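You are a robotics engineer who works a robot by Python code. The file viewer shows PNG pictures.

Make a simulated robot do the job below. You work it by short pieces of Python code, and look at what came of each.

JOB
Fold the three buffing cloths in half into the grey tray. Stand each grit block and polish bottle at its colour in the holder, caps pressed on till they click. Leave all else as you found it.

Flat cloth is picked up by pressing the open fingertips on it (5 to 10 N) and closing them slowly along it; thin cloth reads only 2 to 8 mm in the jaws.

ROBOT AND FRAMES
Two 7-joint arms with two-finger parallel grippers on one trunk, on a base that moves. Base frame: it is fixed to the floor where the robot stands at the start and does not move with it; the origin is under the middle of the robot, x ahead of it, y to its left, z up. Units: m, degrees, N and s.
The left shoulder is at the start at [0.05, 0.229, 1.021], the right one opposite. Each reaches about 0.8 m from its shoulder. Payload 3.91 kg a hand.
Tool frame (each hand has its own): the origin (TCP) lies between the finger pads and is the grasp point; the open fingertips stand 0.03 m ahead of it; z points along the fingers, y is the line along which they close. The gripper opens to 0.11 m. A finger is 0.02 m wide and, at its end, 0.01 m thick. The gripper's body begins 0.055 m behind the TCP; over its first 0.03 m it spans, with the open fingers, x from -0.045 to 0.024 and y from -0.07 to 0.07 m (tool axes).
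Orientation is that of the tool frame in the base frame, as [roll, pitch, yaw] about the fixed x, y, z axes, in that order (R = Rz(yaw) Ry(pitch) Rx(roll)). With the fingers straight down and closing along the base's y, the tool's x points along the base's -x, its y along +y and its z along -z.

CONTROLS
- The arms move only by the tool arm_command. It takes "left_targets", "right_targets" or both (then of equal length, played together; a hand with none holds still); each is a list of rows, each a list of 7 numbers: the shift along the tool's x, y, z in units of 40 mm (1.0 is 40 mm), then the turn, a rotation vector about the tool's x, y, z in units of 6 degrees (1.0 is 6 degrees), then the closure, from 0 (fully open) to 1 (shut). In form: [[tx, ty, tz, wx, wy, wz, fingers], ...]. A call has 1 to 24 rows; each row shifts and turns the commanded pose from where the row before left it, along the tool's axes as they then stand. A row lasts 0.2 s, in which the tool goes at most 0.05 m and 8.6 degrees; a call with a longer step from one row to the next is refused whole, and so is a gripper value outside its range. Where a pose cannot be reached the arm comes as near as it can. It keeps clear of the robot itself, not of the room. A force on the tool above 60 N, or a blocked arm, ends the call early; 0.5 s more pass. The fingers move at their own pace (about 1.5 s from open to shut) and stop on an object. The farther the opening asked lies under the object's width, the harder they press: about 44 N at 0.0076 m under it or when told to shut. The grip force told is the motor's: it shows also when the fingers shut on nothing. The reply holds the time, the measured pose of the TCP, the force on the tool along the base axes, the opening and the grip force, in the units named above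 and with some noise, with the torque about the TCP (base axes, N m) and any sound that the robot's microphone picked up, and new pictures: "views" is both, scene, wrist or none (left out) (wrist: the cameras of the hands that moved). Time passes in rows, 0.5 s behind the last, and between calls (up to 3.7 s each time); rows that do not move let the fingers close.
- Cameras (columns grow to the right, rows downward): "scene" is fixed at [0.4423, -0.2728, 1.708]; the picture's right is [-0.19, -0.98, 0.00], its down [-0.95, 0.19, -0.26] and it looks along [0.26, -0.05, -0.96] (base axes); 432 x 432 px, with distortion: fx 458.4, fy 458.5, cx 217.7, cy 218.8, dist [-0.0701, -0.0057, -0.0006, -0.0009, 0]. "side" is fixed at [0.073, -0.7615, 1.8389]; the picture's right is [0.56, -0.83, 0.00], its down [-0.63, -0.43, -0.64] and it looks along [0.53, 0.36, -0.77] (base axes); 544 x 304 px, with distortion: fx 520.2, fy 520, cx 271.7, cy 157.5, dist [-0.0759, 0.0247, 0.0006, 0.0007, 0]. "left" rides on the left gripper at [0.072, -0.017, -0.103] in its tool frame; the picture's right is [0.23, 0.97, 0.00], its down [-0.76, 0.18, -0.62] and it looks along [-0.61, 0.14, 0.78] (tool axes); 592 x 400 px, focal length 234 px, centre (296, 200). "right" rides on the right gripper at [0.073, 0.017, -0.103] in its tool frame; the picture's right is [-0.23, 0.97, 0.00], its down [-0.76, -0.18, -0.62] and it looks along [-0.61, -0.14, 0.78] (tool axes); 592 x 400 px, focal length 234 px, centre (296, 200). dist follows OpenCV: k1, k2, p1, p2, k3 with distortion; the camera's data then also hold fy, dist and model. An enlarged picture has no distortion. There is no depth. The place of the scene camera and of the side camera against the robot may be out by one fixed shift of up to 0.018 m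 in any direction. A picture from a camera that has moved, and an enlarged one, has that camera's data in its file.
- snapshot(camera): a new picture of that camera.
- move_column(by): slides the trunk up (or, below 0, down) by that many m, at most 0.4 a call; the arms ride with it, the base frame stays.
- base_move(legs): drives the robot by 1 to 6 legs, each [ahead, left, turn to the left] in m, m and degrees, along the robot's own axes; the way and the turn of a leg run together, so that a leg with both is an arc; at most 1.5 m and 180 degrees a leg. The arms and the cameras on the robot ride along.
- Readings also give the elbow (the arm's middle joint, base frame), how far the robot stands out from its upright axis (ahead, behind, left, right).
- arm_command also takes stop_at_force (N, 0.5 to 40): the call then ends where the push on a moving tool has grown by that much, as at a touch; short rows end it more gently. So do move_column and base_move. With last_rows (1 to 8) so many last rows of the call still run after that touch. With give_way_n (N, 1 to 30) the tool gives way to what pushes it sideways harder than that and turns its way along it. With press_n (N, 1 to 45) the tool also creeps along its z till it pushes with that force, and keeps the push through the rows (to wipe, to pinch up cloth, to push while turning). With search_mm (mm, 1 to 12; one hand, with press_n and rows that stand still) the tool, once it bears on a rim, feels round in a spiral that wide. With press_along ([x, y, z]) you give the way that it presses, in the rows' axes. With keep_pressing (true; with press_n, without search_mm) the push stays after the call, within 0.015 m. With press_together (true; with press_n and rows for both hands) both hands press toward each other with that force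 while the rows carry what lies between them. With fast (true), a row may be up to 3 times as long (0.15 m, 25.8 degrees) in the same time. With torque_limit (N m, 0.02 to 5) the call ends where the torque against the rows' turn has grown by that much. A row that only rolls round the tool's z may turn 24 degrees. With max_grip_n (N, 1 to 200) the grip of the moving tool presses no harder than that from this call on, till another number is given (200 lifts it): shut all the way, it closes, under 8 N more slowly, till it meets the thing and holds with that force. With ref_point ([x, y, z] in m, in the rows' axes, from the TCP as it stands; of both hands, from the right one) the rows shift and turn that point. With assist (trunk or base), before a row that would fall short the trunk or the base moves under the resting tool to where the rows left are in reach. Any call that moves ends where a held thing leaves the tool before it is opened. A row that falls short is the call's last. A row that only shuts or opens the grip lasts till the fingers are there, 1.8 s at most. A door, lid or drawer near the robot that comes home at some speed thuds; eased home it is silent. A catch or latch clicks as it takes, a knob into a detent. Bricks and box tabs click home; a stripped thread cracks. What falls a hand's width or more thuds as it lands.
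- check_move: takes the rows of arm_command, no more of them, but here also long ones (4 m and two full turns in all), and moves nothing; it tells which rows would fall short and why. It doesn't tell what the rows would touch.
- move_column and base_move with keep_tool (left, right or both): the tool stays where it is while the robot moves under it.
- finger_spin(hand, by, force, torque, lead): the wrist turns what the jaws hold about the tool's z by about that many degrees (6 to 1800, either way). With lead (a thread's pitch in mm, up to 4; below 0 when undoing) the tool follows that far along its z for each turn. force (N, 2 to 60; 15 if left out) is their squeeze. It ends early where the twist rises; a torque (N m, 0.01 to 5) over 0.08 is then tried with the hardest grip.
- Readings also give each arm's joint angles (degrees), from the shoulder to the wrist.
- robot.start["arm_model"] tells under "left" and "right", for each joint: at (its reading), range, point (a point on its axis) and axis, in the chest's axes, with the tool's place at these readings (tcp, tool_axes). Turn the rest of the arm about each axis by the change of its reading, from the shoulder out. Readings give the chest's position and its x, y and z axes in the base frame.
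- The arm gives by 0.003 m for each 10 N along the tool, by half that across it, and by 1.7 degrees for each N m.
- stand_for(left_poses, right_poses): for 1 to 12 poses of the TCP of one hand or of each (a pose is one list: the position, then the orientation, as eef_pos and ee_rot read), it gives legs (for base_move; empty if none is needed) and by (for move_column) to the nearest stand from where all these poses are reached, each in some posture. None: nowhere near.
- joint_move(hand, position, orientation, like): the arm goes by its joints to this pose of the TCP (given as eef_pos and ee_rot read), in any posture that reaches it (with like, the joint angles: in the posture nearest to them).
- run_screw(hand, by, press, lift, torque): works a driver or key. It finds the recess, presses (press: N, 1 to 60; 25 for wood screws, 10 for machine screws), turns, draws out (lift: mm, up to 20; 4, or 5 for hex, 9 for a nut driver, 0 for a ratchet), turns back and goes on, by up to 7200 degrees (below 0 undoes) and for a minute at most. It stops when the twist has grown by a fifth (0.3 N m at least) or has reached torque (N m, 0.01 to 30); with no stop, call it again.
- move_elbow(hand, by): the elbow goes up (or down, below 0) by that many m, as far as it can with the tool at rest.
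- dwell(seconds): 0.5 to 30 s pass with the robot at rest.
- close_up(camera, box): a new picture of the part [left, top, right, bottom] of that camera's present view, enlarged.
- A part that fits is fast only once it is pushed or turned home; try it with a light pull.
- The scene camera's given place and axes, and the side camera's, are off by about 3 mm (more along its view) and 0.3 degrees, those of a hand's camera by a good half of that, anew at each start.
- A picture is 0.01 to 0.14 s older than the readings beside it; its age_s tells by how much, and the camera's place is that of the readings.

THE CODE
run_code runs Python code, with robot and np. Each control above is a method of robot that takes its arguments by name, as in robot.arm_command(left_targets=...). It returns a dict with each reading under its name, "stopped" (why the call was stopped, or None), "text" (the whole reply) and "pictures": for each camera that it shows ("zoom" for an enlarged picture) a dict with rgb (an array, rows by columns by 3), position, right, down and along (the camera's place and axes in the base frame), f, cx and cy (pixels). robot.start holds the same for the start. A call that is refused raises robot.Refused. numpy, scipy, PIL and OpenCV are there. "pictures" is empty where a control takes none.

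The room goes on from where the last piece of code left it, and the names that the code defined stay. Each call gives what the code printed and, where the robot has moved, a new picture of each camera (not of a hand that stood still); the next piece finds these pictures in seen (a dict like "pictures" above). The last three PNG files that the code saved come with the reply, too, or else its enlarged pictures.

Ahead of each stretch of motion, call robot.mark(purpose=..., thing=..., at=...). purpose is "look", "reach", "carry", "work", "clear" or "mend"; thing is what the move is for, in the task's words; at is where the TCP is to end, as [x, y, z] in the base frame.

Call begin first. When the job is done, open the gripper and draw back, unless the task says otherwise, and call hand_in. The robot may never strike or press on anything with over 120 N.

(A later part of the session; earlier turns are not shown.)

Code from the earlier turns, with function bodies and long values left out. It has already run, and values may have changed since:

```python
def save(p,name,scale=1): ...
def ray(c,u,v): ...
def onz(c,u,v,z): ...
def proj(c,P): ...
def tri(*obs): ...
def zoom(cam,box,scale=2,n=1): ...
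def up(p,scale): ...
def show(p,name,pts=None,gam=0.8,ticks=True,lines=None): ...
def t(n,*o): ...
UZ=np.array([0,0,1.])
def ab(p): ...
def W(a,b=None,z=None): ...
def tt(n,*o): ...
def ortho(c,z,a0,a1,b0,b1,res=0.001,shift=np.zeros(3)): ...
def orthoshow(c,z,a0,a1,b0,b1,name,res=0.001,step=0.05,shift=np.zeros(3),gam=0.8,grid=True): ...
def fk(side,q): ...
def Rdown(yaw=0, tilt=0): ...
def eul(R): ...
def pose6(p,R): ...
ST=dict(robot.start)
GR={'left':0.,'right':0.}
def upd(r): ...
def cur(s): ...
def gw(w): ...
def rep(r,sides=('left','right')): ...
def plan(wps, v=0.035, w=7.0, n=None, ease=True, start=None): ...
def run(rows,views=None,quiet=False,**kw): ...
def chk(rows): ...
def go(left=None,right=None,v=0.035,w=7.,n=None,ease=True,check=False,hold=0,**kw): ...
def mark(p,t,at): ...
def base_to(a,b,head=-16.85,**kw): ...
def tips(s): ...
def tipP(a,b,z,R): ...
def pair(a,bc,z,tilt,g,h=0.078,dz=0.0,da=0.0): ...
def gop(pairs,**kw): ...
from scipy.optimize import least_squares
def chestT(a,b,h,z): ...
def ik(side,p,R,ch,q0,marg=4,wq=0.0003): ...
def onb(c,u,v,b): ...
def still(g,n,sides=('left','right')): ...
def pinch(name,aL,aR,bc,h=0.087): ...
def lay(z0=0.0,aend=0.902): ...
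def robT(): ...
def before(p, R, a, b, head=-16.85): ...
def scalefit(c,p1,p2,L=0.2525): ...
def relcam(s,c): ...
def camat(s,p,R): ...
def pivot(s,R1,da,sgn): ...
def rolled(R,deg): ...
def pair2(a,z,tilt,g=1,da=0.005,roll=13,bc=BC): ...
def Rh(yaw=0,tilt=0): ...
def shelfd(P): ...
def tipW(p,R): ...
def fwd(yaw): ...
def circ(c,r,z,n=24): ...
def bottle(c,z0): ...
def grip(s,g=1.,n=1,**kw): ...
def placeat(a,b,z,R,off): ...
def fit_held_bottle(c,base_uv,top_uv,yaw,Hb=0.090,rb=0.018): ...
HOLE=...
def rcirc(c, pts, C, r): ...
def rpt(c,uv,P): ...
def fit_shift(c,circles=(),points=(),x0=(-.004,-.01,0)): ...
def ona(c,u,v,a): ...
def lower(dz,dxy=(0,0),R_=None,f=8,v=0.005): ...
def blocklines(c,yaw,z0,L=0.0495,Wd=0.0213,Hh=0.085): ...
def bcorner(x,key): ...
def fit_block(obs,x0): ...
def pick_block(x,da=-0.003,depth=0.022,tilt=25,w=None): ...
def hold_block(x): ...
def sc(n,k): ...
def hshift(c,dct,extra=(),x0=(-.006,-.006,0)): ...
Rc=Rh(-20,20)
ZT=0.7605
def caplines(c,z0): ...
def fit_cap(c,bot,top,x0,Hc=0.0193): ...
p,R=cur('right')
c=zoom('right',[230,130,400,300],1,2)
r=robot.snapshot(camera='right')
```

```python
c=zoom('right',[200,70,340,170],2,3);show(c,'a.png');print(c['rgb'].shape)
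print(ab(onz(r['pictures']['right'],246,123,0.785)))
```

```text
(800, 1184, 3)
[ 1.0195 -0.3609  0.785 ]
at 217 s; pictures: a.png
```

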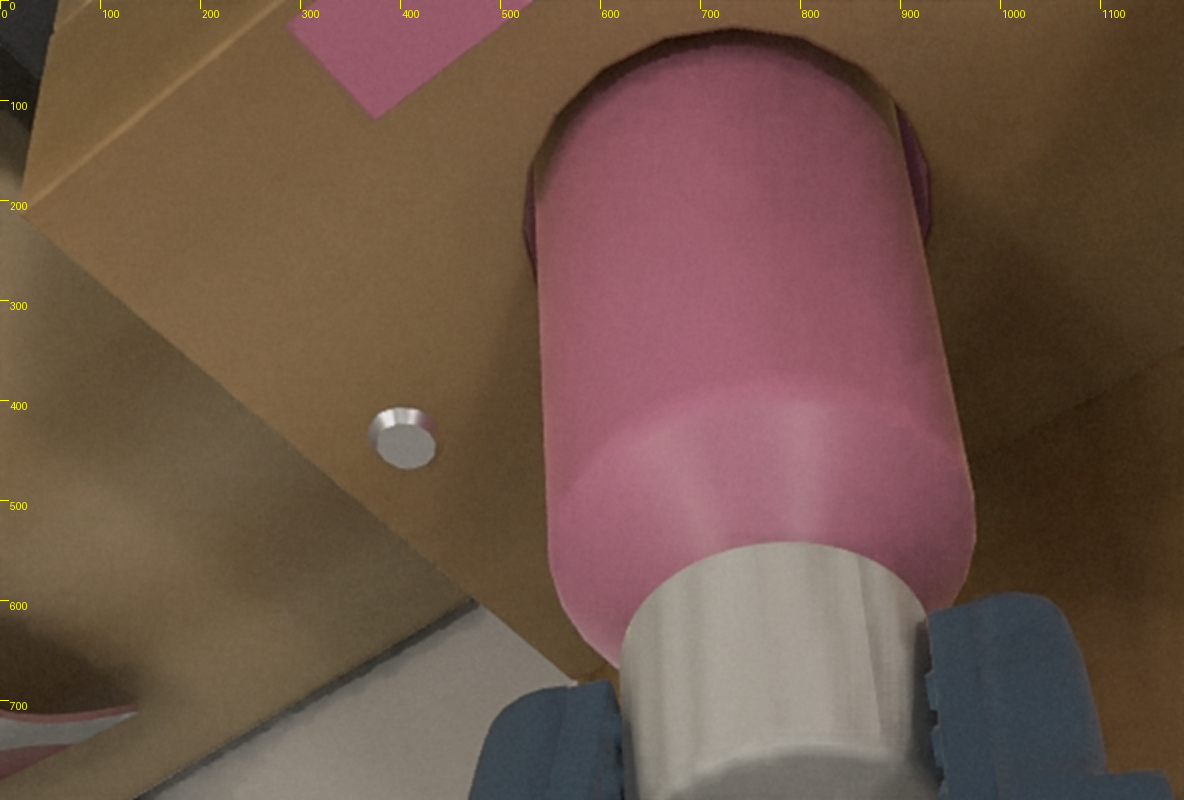

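```python
c0=zoom('right',[200,60,380,190],2,2)
p,R=cur('right');p_home=p.copy()
mark('work','check the pink bottle cap with a light pull',p+UZ*0.006)
r=go(None,[(p+UZ*0.007,R,1)],n=2,hold=2)
print(ST.get('right_mean force'))
c1=zoom('right',[200,60,380,190],2,2)
show(c0,'a.png');show(c1,'b.png')
```

```text
t 217.7 stopped: None
 right abz [ 1.0039 -0.3082  0.8876] z [ 0.34  -0.119 -0.933] y [0.345 0.938 0.007] F [-3.   0.  19.7] w 0.0238 g 43.7
       q [77.5, 46.6, -75.3, 45.8, 73.3, -68.1, 20.1] elbow [ 0.642 -0.258  1.077] M [-0.25 -0.08 -0.01]
 base [0.3715 0.1778] -16.8 chest z 1.1207
 >> right joints allow a turn about the tool's z of: [150.0, -190.0]
[-2.99, 0.76, 19.97]
at 218 s; pictures: scene, side, a.png, b.png
```

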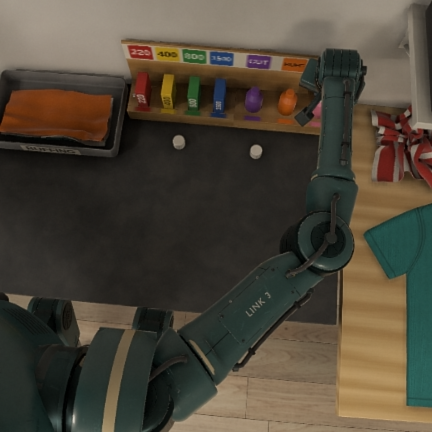

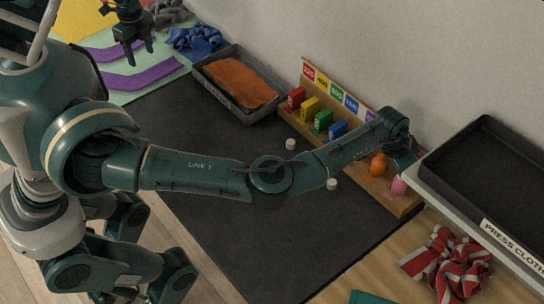

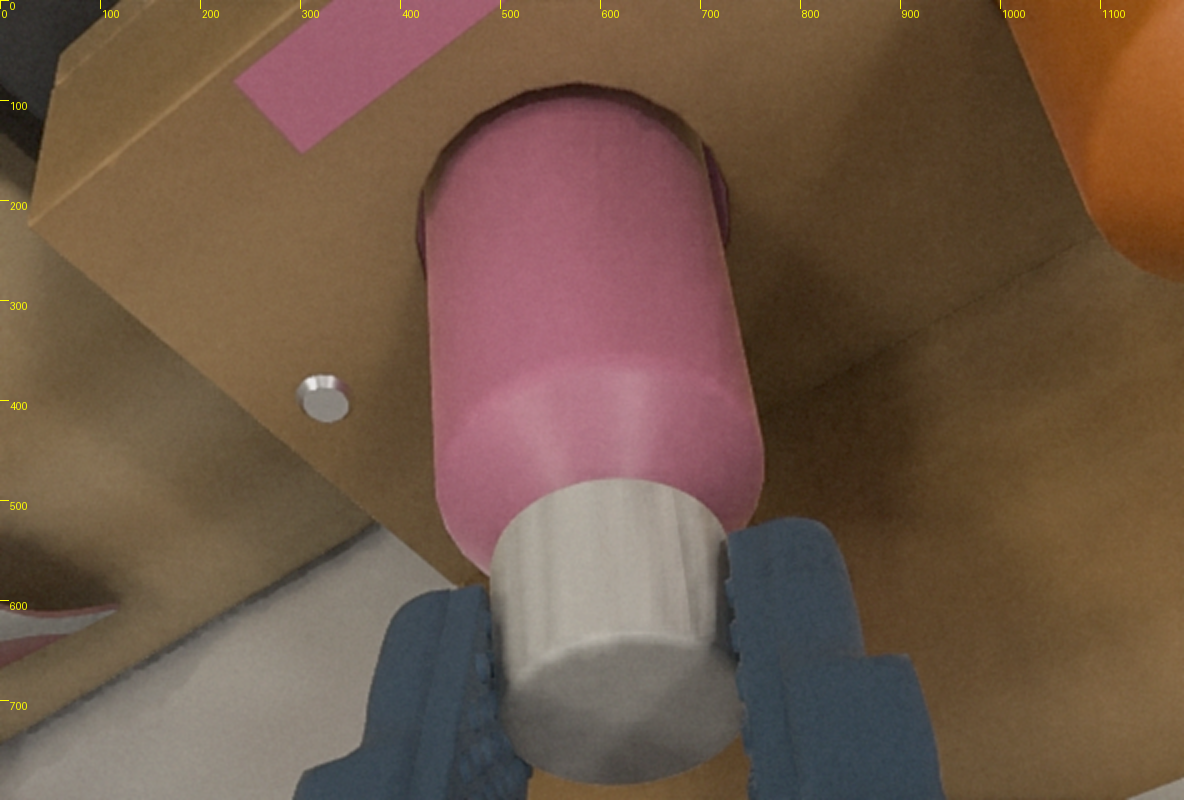

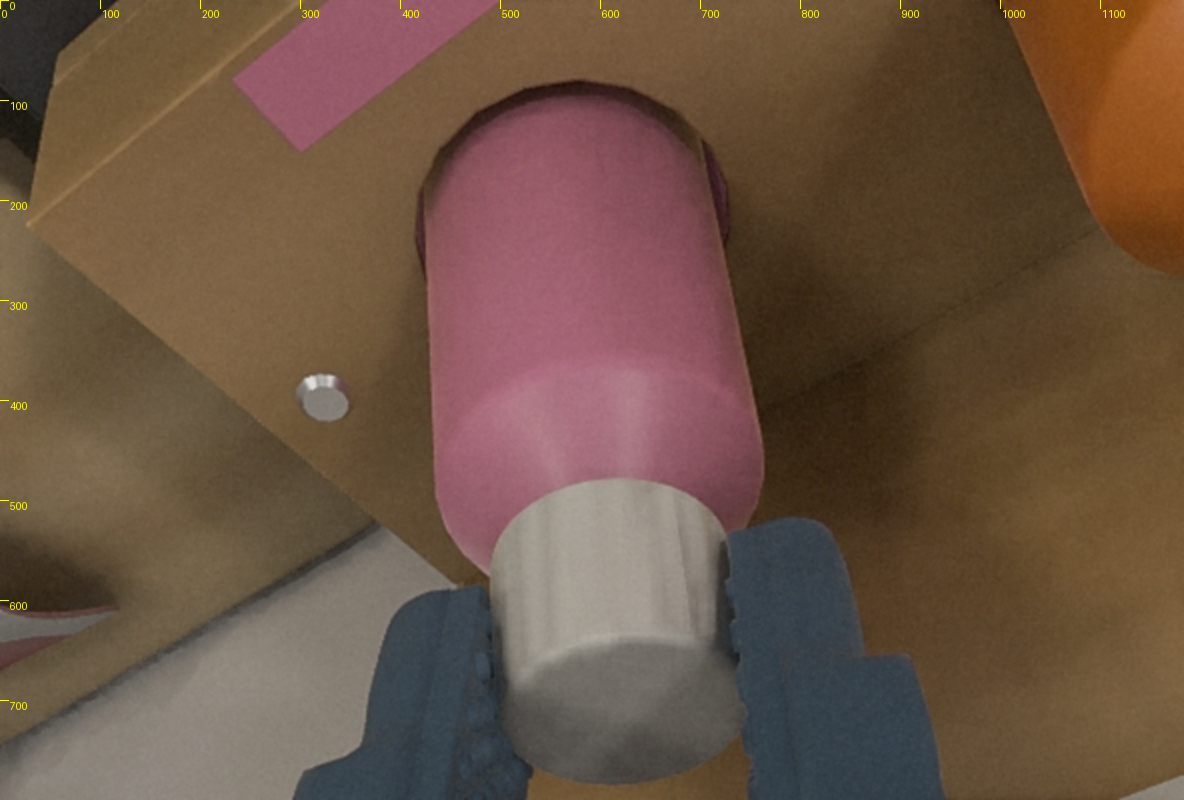

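```python
p,R=cur('right')
r=go(None,[(p+UZ*0.011,R,1)],n=3,hold=2)
print(ST.get('right_mean force'),cur('right')[0]-p_home)
c1=zoom('right',[200,60,380,190],2,2)
show(c1,'b.png')
```

```text
t 218.8 stopped: None
 right abz [ 1.0042 -0.3088  0.888 ] z [ 0.332 -0.117 -0.936] y [0.346 0.938 0.005] F [-0.1 -0.   3.6] w 0.0238 g 44.6
       q [77.8, 46.5, -75.1, 45.6, 73.3, -68.8, 19.9] elbow [ 0.642 -0.258  1.077] M [-0.14 -0.18  0.  ]
 base [0.3715 0.1778] -16.8 chest z 1.1205
 >> right joints allow a turn about the tool's z of: [150.0, -190.0]
[-0.03, -0.13, 3.75] [ 0.0001 -0.001   0.0003]
at 219 s; pictures: scene, side, b.png
```

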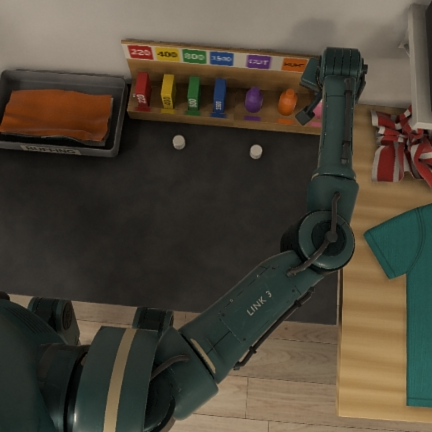

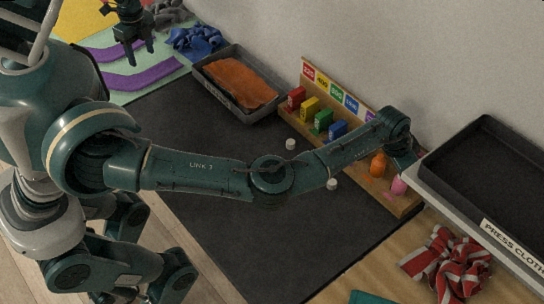

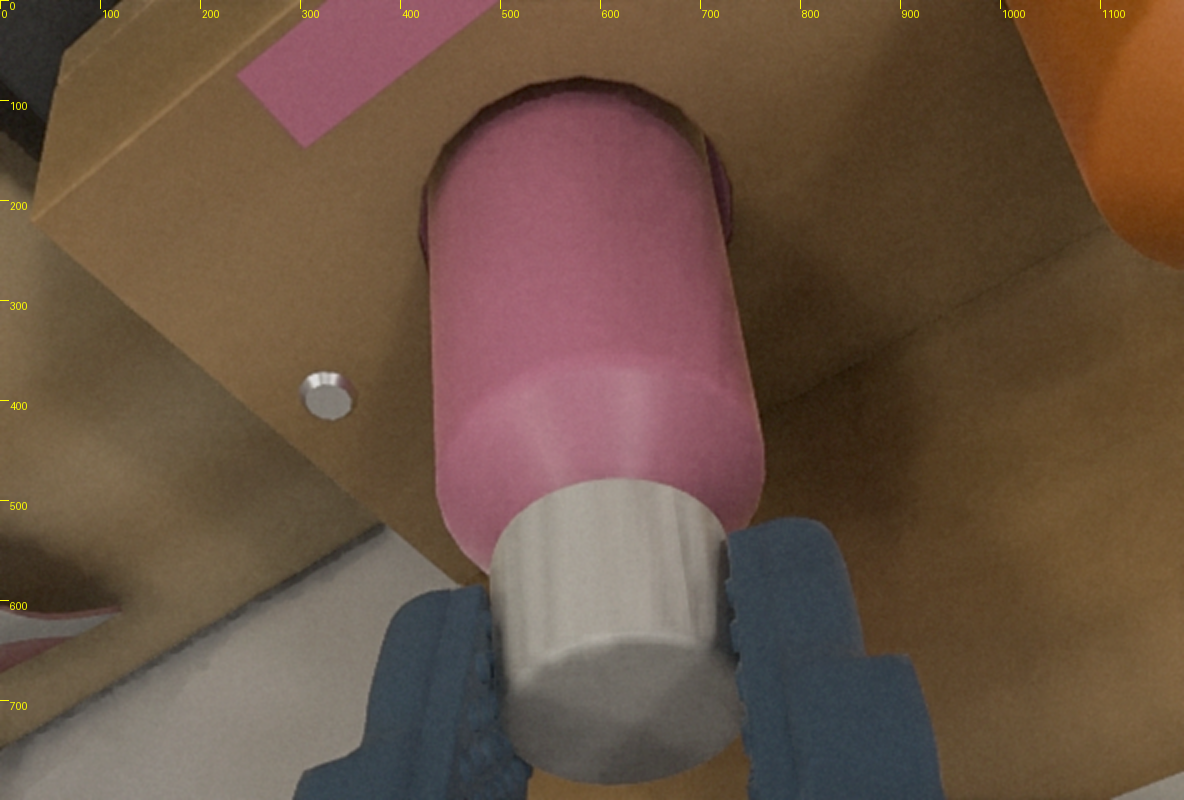

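```python
p,R=cur('right')
r=go(None,[(p+UZ*0.008,R,1)],n=2,hold=2)
print(ST.get('right_mean force'),cur('right')[0]-p_home)
c1=zoom('right',[200,60,380,190],2,2)
show(c1,'b.png')
```

```text
t 219.7 stopped: None
 right abz [ 1.0045 -0.3085  0.8943] z [ 0.326 -0.114 -0.938] y [0.345 0.938 0.007] F [-0.6 -0.2 -1.1] w 0.0238 g 43.9
       q [78.5, 46.5, -74.9, 45.5, 73.4, -70.0, 19.7] elbow [ 0.643 -0.258  1.08 ] M [ 0.01 -0.08  0.02]
 base [0.3715 0.1778] -16.8 chest z 1.1205
 >> right joints allow a turn about the tool's z of: [150.0, -190.0]
[-0.55, 0.32, -1.09] [ 0.0005 -0.0008  0.0066]
at 220 s; pictures: scene, right, side, b.png
```

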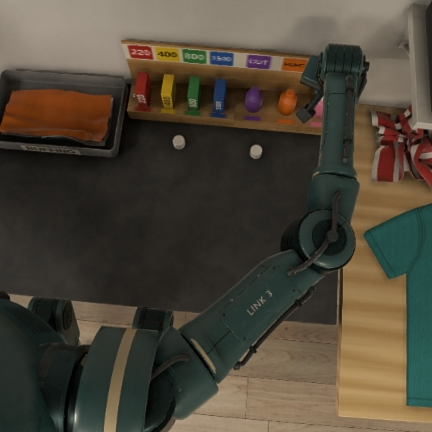

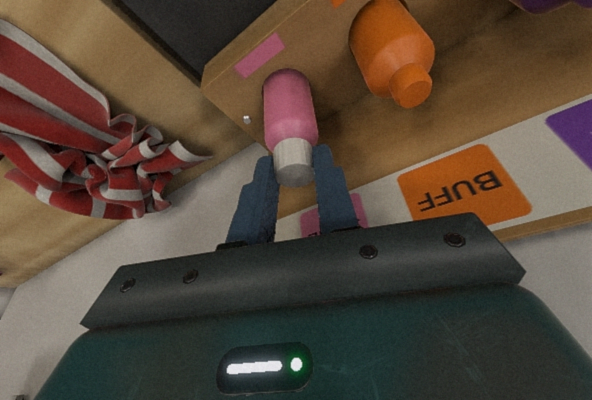

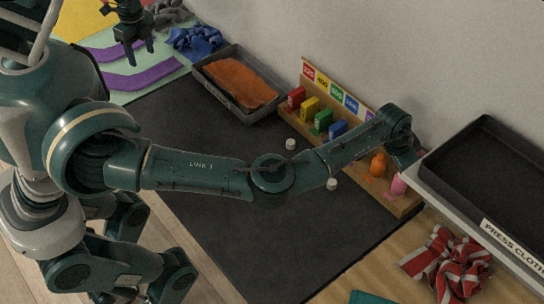

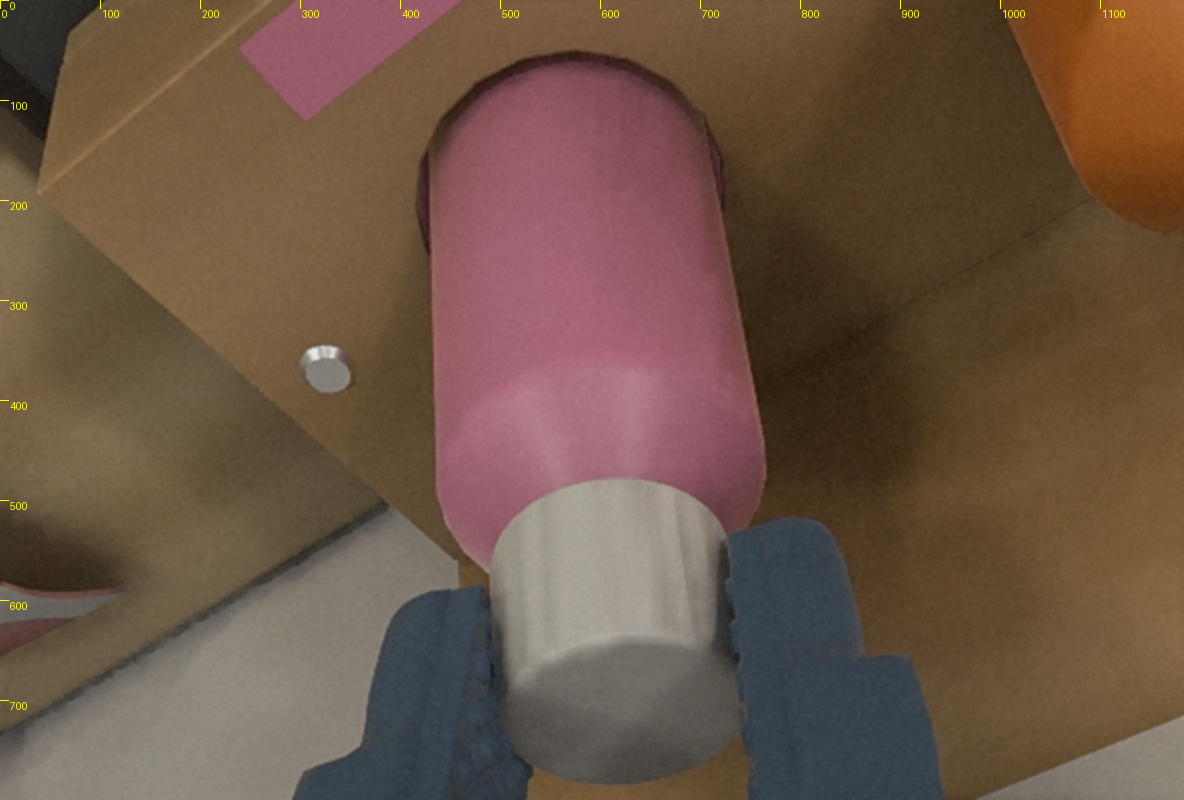

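```python
p,R=cur('right')
mark('carry','pink polish bottle back on the floor of its hole',p_home)
r=go(None,[(p-UZ*0.007,R,1)],n=2,hold=1)
c=zoom('scene',[160,115,280,175],2,3)
show(c,'a.png',lines=caplines(W(0.918,-0.1765,0),0.757)+caplines(W(0.927,-0.004,0),0.757))
```

```text
t 220.5 stopped: None
 right abz [ 1.0036 -0.3089  0.8881] z [ 0.328 -0.114 -0.938] y [0.345 0.938 0.007] F [-0.8  0.6  0.8] w 0.0238 g 43.8
       q [77.7, 46.5, -74.8, 45.4, 73.4, -69.2, 19.6] elbow [ 0.642 -0.258  1.077] M [-0.05 -0.11  0.  ]
 base [0.3715 0.1778] -16.8 chest z 1.1206
 >> right joints allow a turn about the tool's z of: [150.0, -190.0]
at 221 s; pictures: scene, right, side, a.png
```

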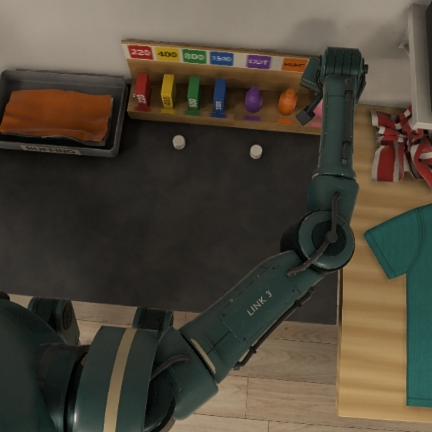

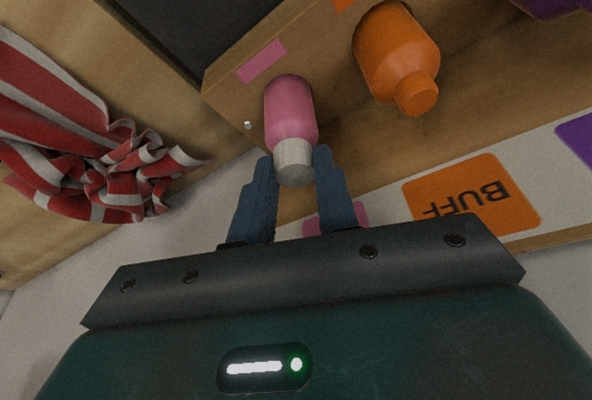

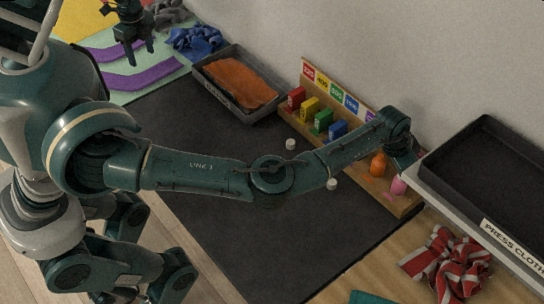

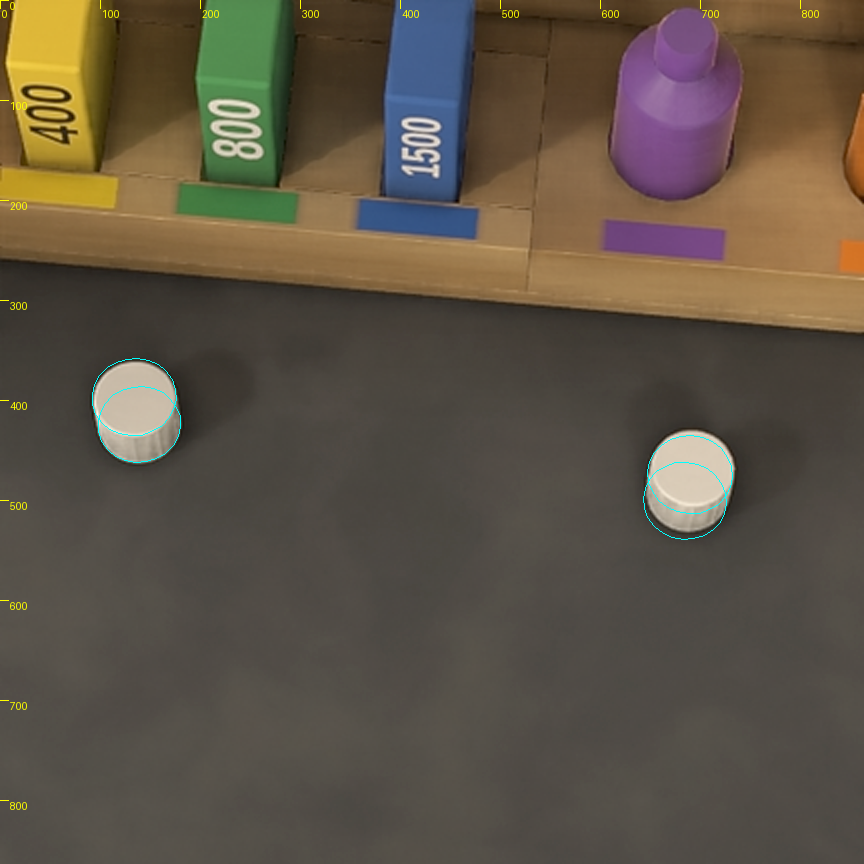

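```python
p,R=cur('right')
g=gw(0.04)
mark('clear','capped pink polish bottle',p-0.03*R[:,2])
grip('right',g,1,quiet=True)
print(ST['right_width'])
cb=W(0.9125,-0.182,0)
gp=cb+0.002*fwd(-20)+UZ*(ZT+0.0065)
pre=tipW(gp-0.045*Rc[:,2],Rc)
mark('reach','cap for the orange polish bottle',pre)
wp=[(p-0.03*R[:,2],Rc,g),(W(0.945,-0.265,0.918),Rc,g),(W(0.897,-0.195,0.872),Rc,g),(pre,Rc,g)]
print(ab(pre))
r=go(None,wp,v=0.03)
cur_=robot.snapshot(camera='right')['pictures']['right']
u,v=proj(cur_,[cb+UZ*(ZT+0.01)])[0];print(u,v)
c=zoom('right',[int(u-60),int(max(0,v-45)),int(u+60),int(max(0,v-45)+90)],2,2);show(c,'a.png',lines=caplines(cb,ZT))
```

```text
0.0398
[ 0.8903 -0.1739  0.8375]
t 223.3 stopped: None
 right abz [ 0.8909 -0.1734  0.8382] z [ 0.319 -0.119 -0.94 ] y [ 0.342  0.94  -0.003] F [-0.3  0.2 -0.2] w 0.0398 g 0.1
       q [67.9, 60.7, -79.5, 96.3, 61.1, -71.8, 59.5] elbow [ 0.578 -0.307  1.06 ] M [-0.04 -0.04  0.01]
 base [0.3715 0.1778] -16.8 chest z 1.1206
 >> right joints allow a turn about the tool's z of: [120.0, -230.0]
294.1059495063522 133.59092409905486
at 223 s; pictures: scene, right, side, a.png
```

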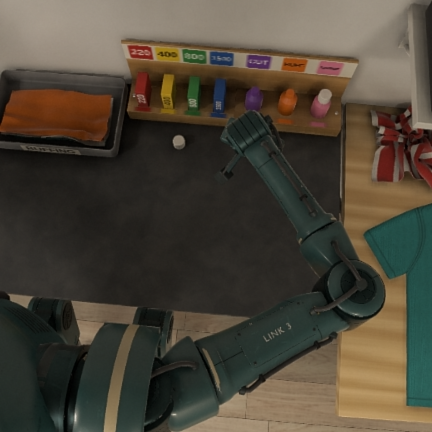

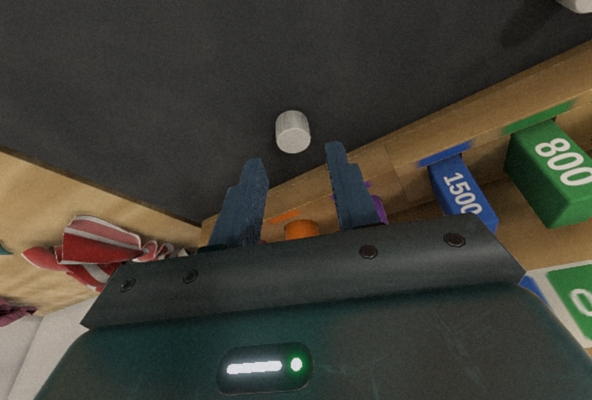

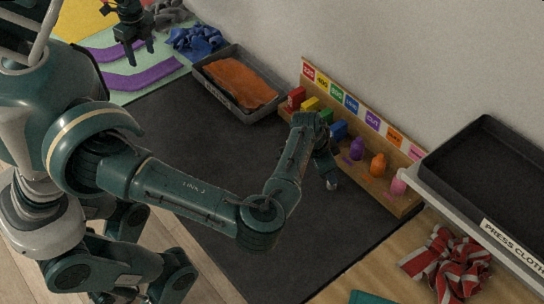

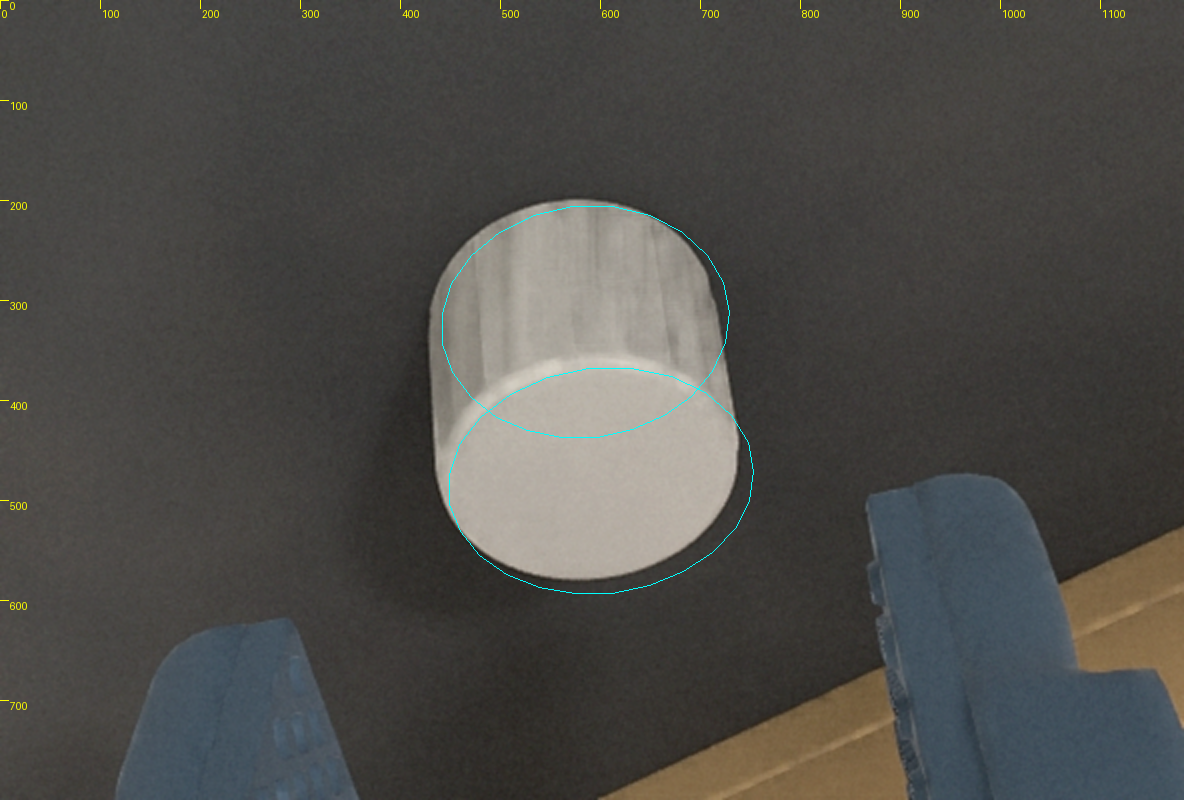

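```python
bot=[(432,300),(455,255),(500,219),(575,199),(640,211),(690,246)]
top=[(440,490),(465,535),(520,569),(580,580),(650,567),(710,525),(737,465),(600,362),(500,392)]
P,e=fit_cap(c,bot,top,np.array([0.912,-0.182,ZT]));print(P,e)
s=least_squares(lambda X:np.array(rcirc(c,bot,np.array([X[0],X[1],ZT]),.0129)+rcirc(c,top,np.array([X[0],X[1],ZT+0.0193]),.0126)),[0.912,-0.182]);print(s.x,np.abs(s.fun).max())
cb=W(s.x[0],s.x[1],0)
gp=cb+0.002*fwd(-20)+UZ*(ZT+0.0065)
tg=tipW(gp,Rc)
mark('reach','cap for the orange polish bottle',tg)
r=go(None,[(tg,Rc,g)],v=0.016)
c=zoom('right',[234,115,354,205],2,2);show(c,'a.png',lines=caplines(cb,ZT))
```

```text
[ 0.9118 -0.1827  0.76  ] 0.000541426236928582
[ 0.9114 -0.1825] 0.0005508148859089835
t 224.5 stopped: None
 right abz [ 0.903  -0.18    0.7949] z [ 0.317 -0.119 -0.941] y [ 0.342  0.94  -0.003] F [-0.6  0.2 -0.4] w 0.0398 g 0.2
       q [65.2, 57.5, -82.2, 89.2, 59.5, -65.6, 58.1] elbow [ 0.588 -0.297  1.047] M [-0.05 -0.09  0.01]
 base [0.3715 0.1778] -16.8 chest z 1.1212
 >> right joints allow a turn about the tool's z of: [120.0, -240.0]
at 224 s; pictures: scene, right, side, a.png
```

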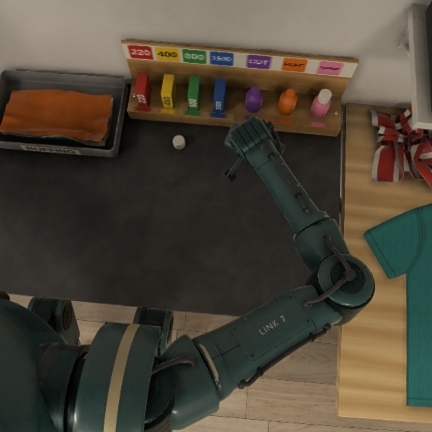

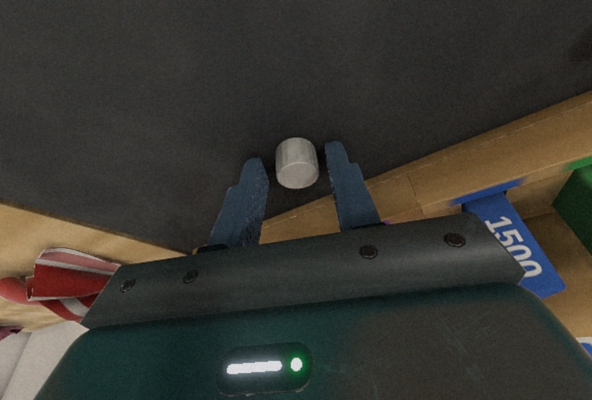

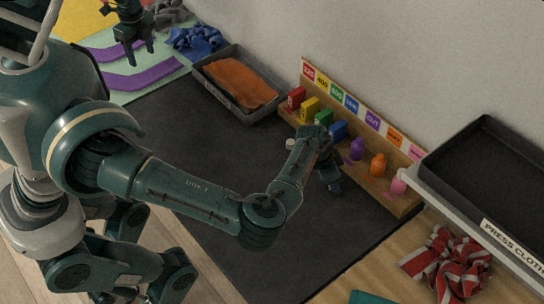

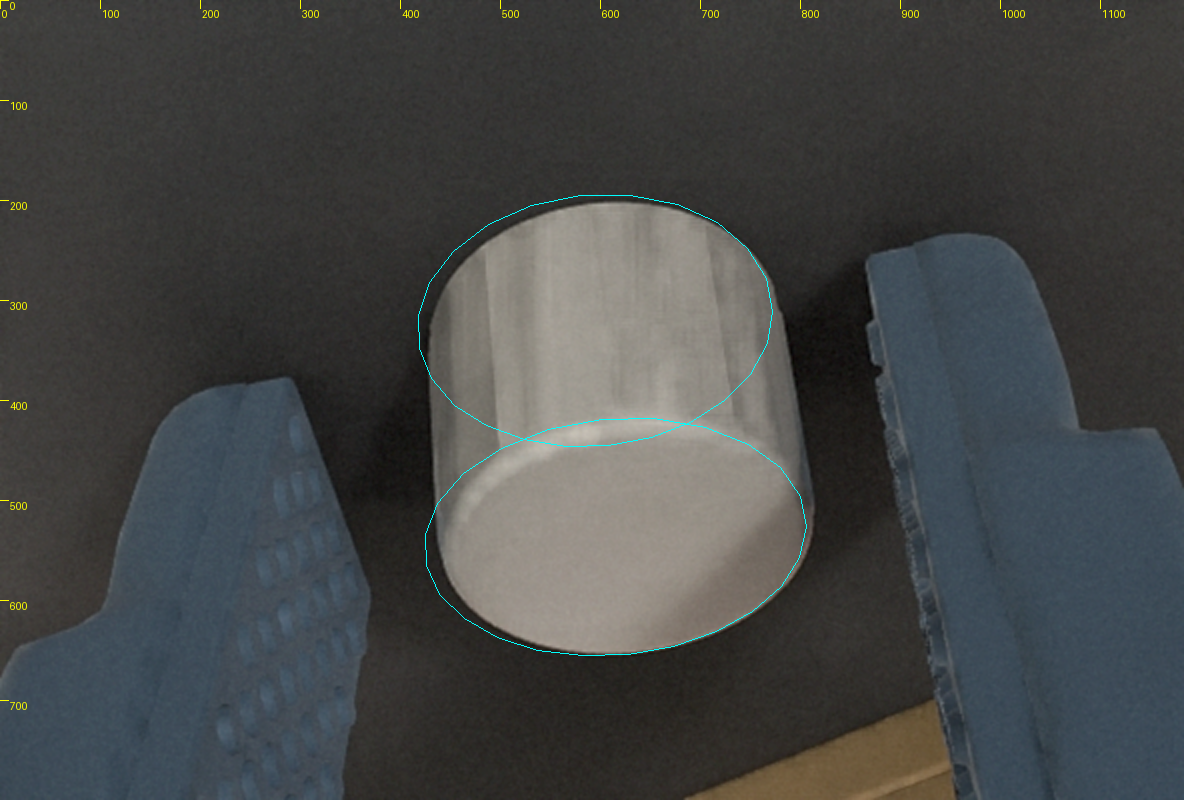

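```python
p,R=cur('right')
held=R.T@(cb+W(0.0004,0.0004,0)+UZ*(ZT+0.0003)-p);held[1]=0;print(held)
r=grip('right',1,1,max_grip_n=200,quiet=True);print(ST['right_width'],ST['right_grasp_force'],r['stopped'])
na,nb=1.011,-0.2375
tg=placeat(na,nb,0.872,Rc,held)
mark('carry','cap onto the orange polish bottle',tg)
assert 0.022<ST['right_width']<0.027
wp=[(placeat(0.913,-0.184,0.80,Rc,held),Rc,1),(placeat(0.945,-0.205,0.875,Rc,held),Rc,1),(placeat(0.995,-0.231,0.886,Rc,held),Rc,1),(tg,Rc,1)]
r=go(None,wp,v=0.028)
c=zoom('right',[234,85,354,195],2,3);
Cn=W(na,nb,0)
p,R=cur('right');hb=p+R@held
show(c,'a.png',lines=[circ(Cn,.0077,0.8655),circ(hb,.0129,hb[2])]);show(c,'b.png');print(ab(hb))
```

```text
[0.0031 0.     0.0351]
0.0238 43.8 None
t 227.5 stopped: None
 right abz [ 1.0019 -0.2351  0.9058] z [ 0.329 -0.116 -0.937] y [0.342 0.94  0.003] F [-0.6  0.2 -0.3] w 0.0238 g 43.7
       q [78.6, 46.7, -75.7, 60.2, 69.2, -74.0, 34.0] elbow [ 0.642 -0.259  1.081] M [-0.04 -0.08  0.01]
 base [0.3715 0.1778] -16.8 chest z 1.121
 >> right joints allow a turn about the tool's z of: [140.0, -200.0]
[ 1.0107 -0.2382  0.8718]
at 227 s; pictures: scene, right, side, a.png, b.png
```

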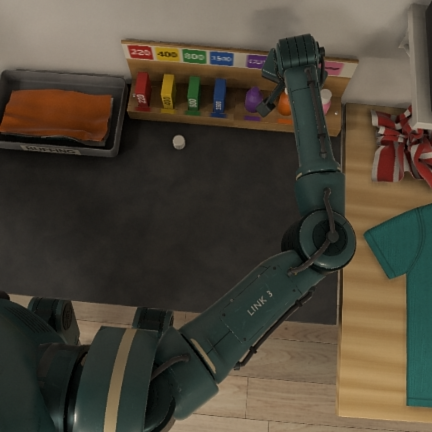

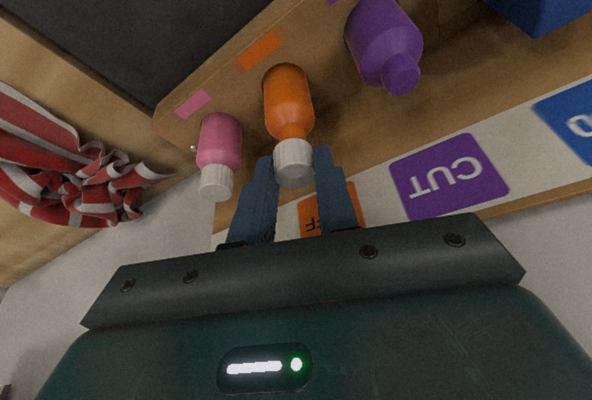

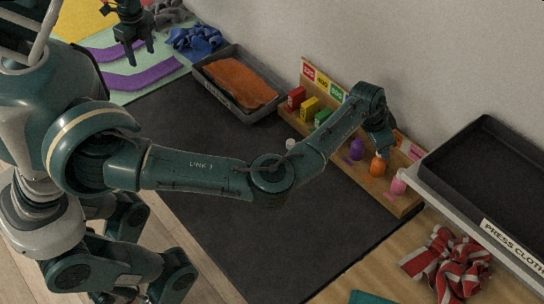

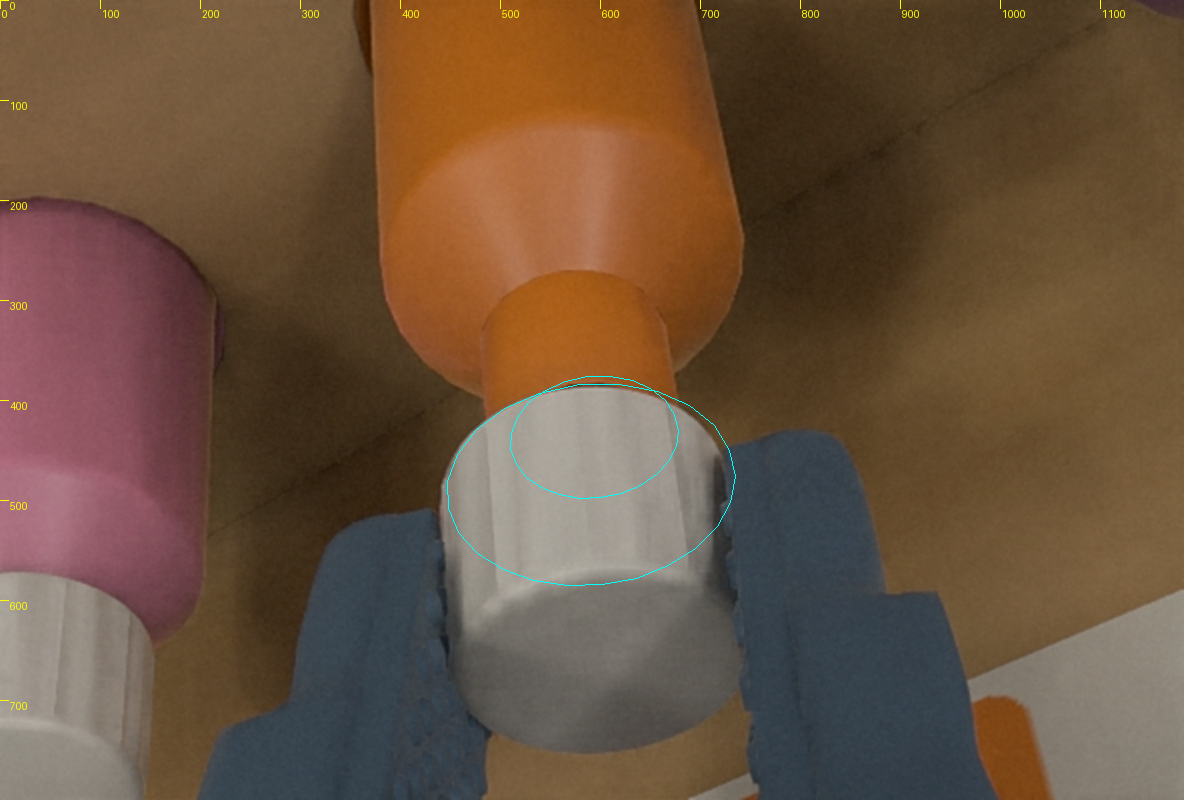

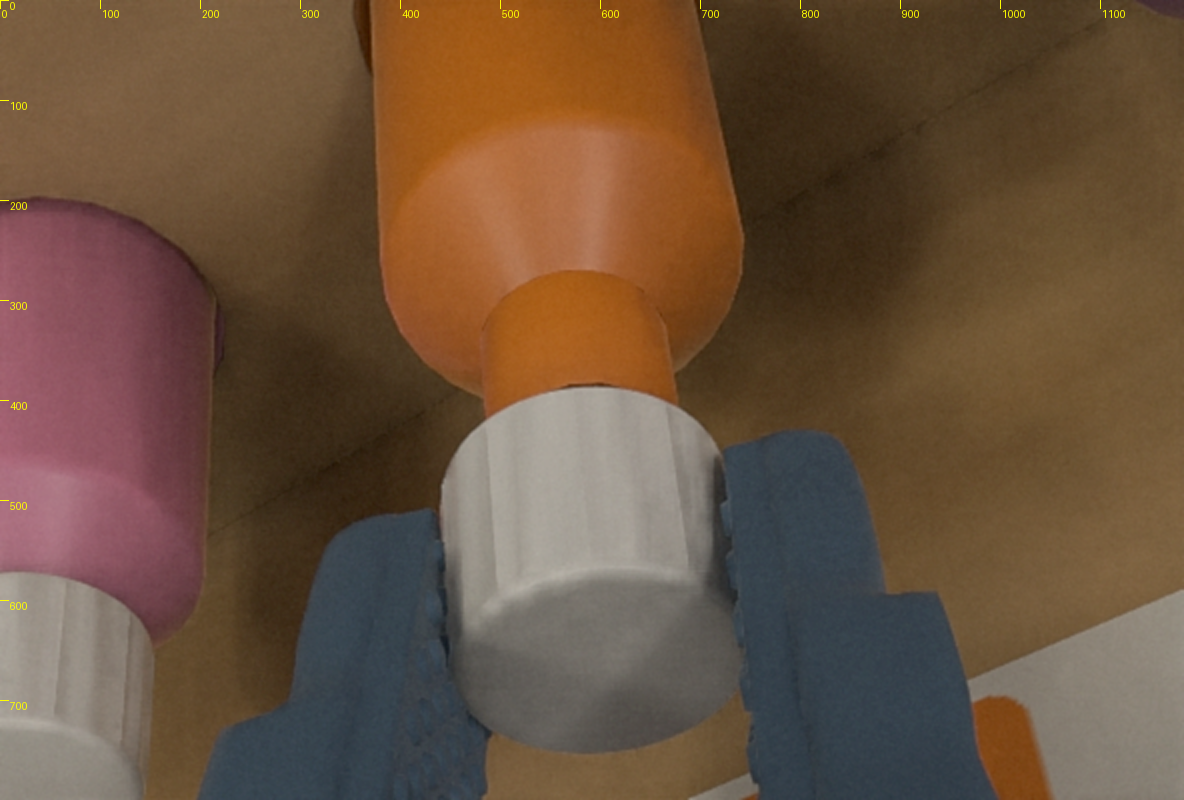

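```python
bot=[(442,490),(455,450),(490,415),(540,392),(595,387),(660,399),(705,428)]
top=[(465,708),(520,741),(590,752),(660,741),(720,706),(610,570),(520,591),(690,582)]
P,e=fit_cap(c,bot,top,ab(hb));print('cap',P,e)
s=least_squares(lambda X:np.array(rcirc(c,bot,np.array([X[0],X[1],ab(hb)[2]]),.0129)+rcirc(c,top,np.array([X[0],X[1],ab(hb)[2]+0.0193]),.0126)),[1.011,-0.238]);print(s.x,np.abs(s.fun).max())
nbase=[(484,325),(500,299),(540,275),(580,269),(620,276),(650,297),(665,320)]
sh=[(382,260),(400,320),(430,360),(470,390),(690,358),(725,315),(742,260),(410,188),(470,138),(560,118),(660,135),(710,172)]
for z in (0.849,0.851,0.853,0.855):
    s=least_squares(lambda X:np.array(rcirc(c,nbase,np.array([X[0],X[1],z]),X[2])),[1.011,-0.238,.009]);print('nbase',z,s.x,np.abs(s.fun).max())
for z in (0.834,0.837,0.84,0.843):
    s=least_squares(lambda X:np.array(rcirc(c,sh,np.array([X[0],X[1],z]),X[2])),[1.011,-0.238,.019]);print('sh',z,s.x,np.abs(s.fun).max())
for z in (0.865,0.866,0.867):
    print(z,ab(onz(c,586,384,z)+0.0077*fwd(-20)))
print(HOLE)
c2=zoom('right',[240,50,340,120],2,3);show(c2,'a.png')
```

```text
cap [ 1.0108 -0.239   0.8716] 0.0003703847400119784
[ 1.0106 -0.2389] 0.00036758234500256816
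nbase 0.849 [ 1.0136 -0.2401  0.0092] 6.550172807987843e-05
nbase 0.851 [ 1.012  -0.2392  0.0091] 6.448245695214044e-05
nbase 0.853 [ 1.0104 -0.2383  0.0089] 6.346433638685332e-05
nbase 0.855 [ 1.0088 -0.2374  0.0088] 6.24456696884882e-05
sh 0.834 [ 1.0169 -0.2422  0.0187] 0.0003435455653143238
sh 0.837 [ 1.0147 -0.2409  0.0183] 0.00033636832913231524
sh 0.84 [ 1.0125 -0.2397  0.0179] 0.00032919116448494254
sh 0.843 [ 1.0102 -0.2385  0.0175] 0.00032201400622979687
0.865 [ 1.0125 -0.2373  0.865 ]
0.866 [ 1.0116 -0.2368  0.866 ]
0.867 [ 1.0108 -0.2364  0.867 ]
{'purple': array([ 1.018 , -0.1615,  0.7983]), 'orange': array([ 1.018 , -0.2337,  0.7983]), 'pink': array([ 1.018 , -0.3059,  0.7985])}
at 227 s; pictures: a.png
```

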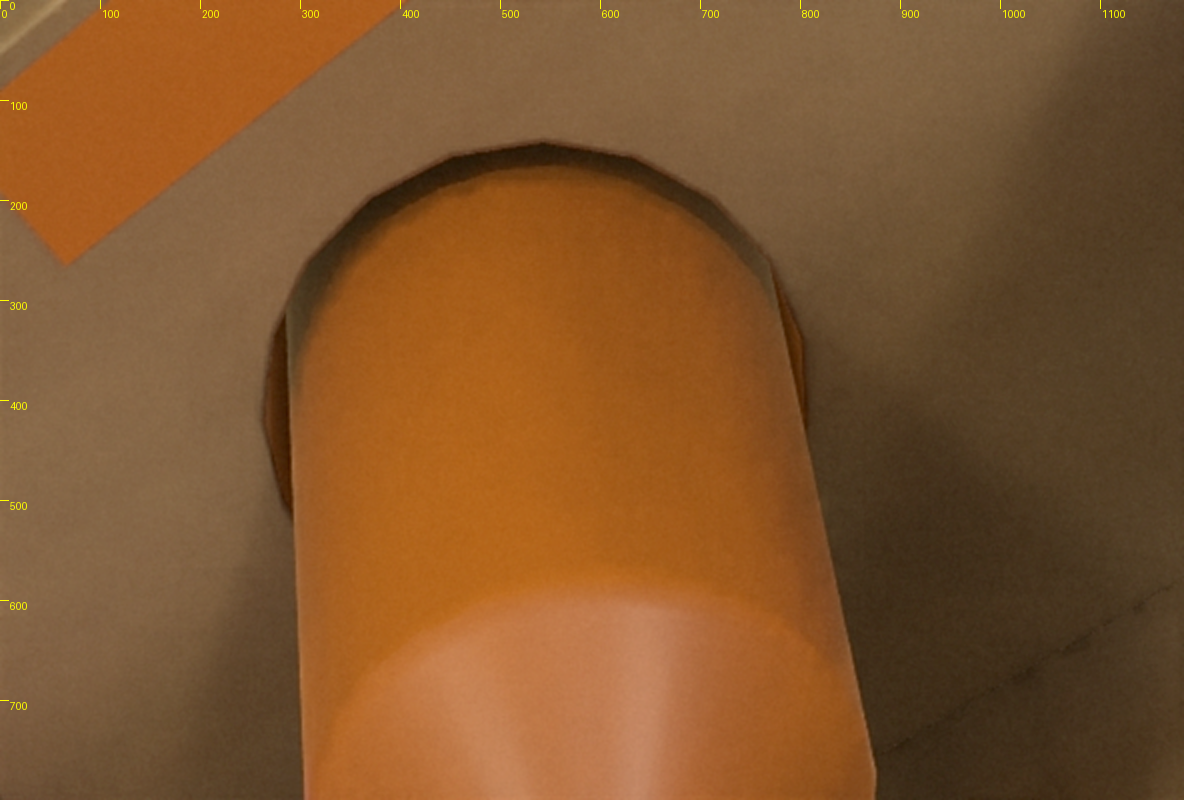

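```python
hp=[(263,410),(272,335),(303,262),(370,198),(450,157),(542,141),(635,157),(715,198),(772,262),(803,338),(280,495)]
for z in (0.799,0.8005,0.802):
    s=least_squares(lambda X:np.array(rcirc(c2,hp,np.array([X[0],X[1],z]),X[2])),[1.011,-0.238,.02]);print('hole',z,s.x,np.abs(s.fun).max())
```

```text
hole 0.799 [ 1.0104 -0.2397  0.0195] 0.00016844224647203504
hole 0.8005 [ 1.0096 -0.2392  0.0194] 0.00016702739923799004
hole 0.802 [ 1.0088 -0.2387  0.0192] 0.00016561259579842696
at 227 s; pictures: none, as the robot has not moved
```

```python
p,R=cur('right');p_h=p.copy()
mark('carry','cap onto the orange polish bottle',p-UZ*0.017)
r=go(None,[(p+W(0.0003,0.0002,-0.024),R,1)],v=0.005,ease=False,stop_at_force=6)
print('down',p[2]-cur('right')[0][2],'cap bottom',ab(cur('right')[0]+cur('right')[1]@held))
c=zoom('right',[234,85,354,195],2,2);show(c,'a.png')
```

```text
t 229.3 stopped: stopped in row 5 (right hand): the force on the tool changed by as much as was asked; the commanded pose now lies on the row's line, as far along as the tool got
 right abz [ 1.0033 -0.2349  0.8873] z [ 0.328 -0.119 -0.937] y [0.341 0.94  0.   ] F [-0.2  0.1  1. ] w 0.0238 g 43.6
       q [76.6, 46.0, -75.5, 59.0, 68.5, -72.1, 33.8] elbow [ 0.644 -0.255  1.073] M [-0.05 -0.07  0.  ]
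 base [0.3715 0.1778] -16.8 chest z 1.121
 >> right joints allow a turn about the tool's z of: [140.0, -200.0]
 >> stopped in row 5 (right hand): the force on the tool changed by as much as was asked; the commanded pose now lies on the row's line, as far along as the tool got
down 0.018500000000000072 cap bottom [ 1.012  -0.2381  0.8533]
at 229 s; pictures: scene, right, side, a.png
```

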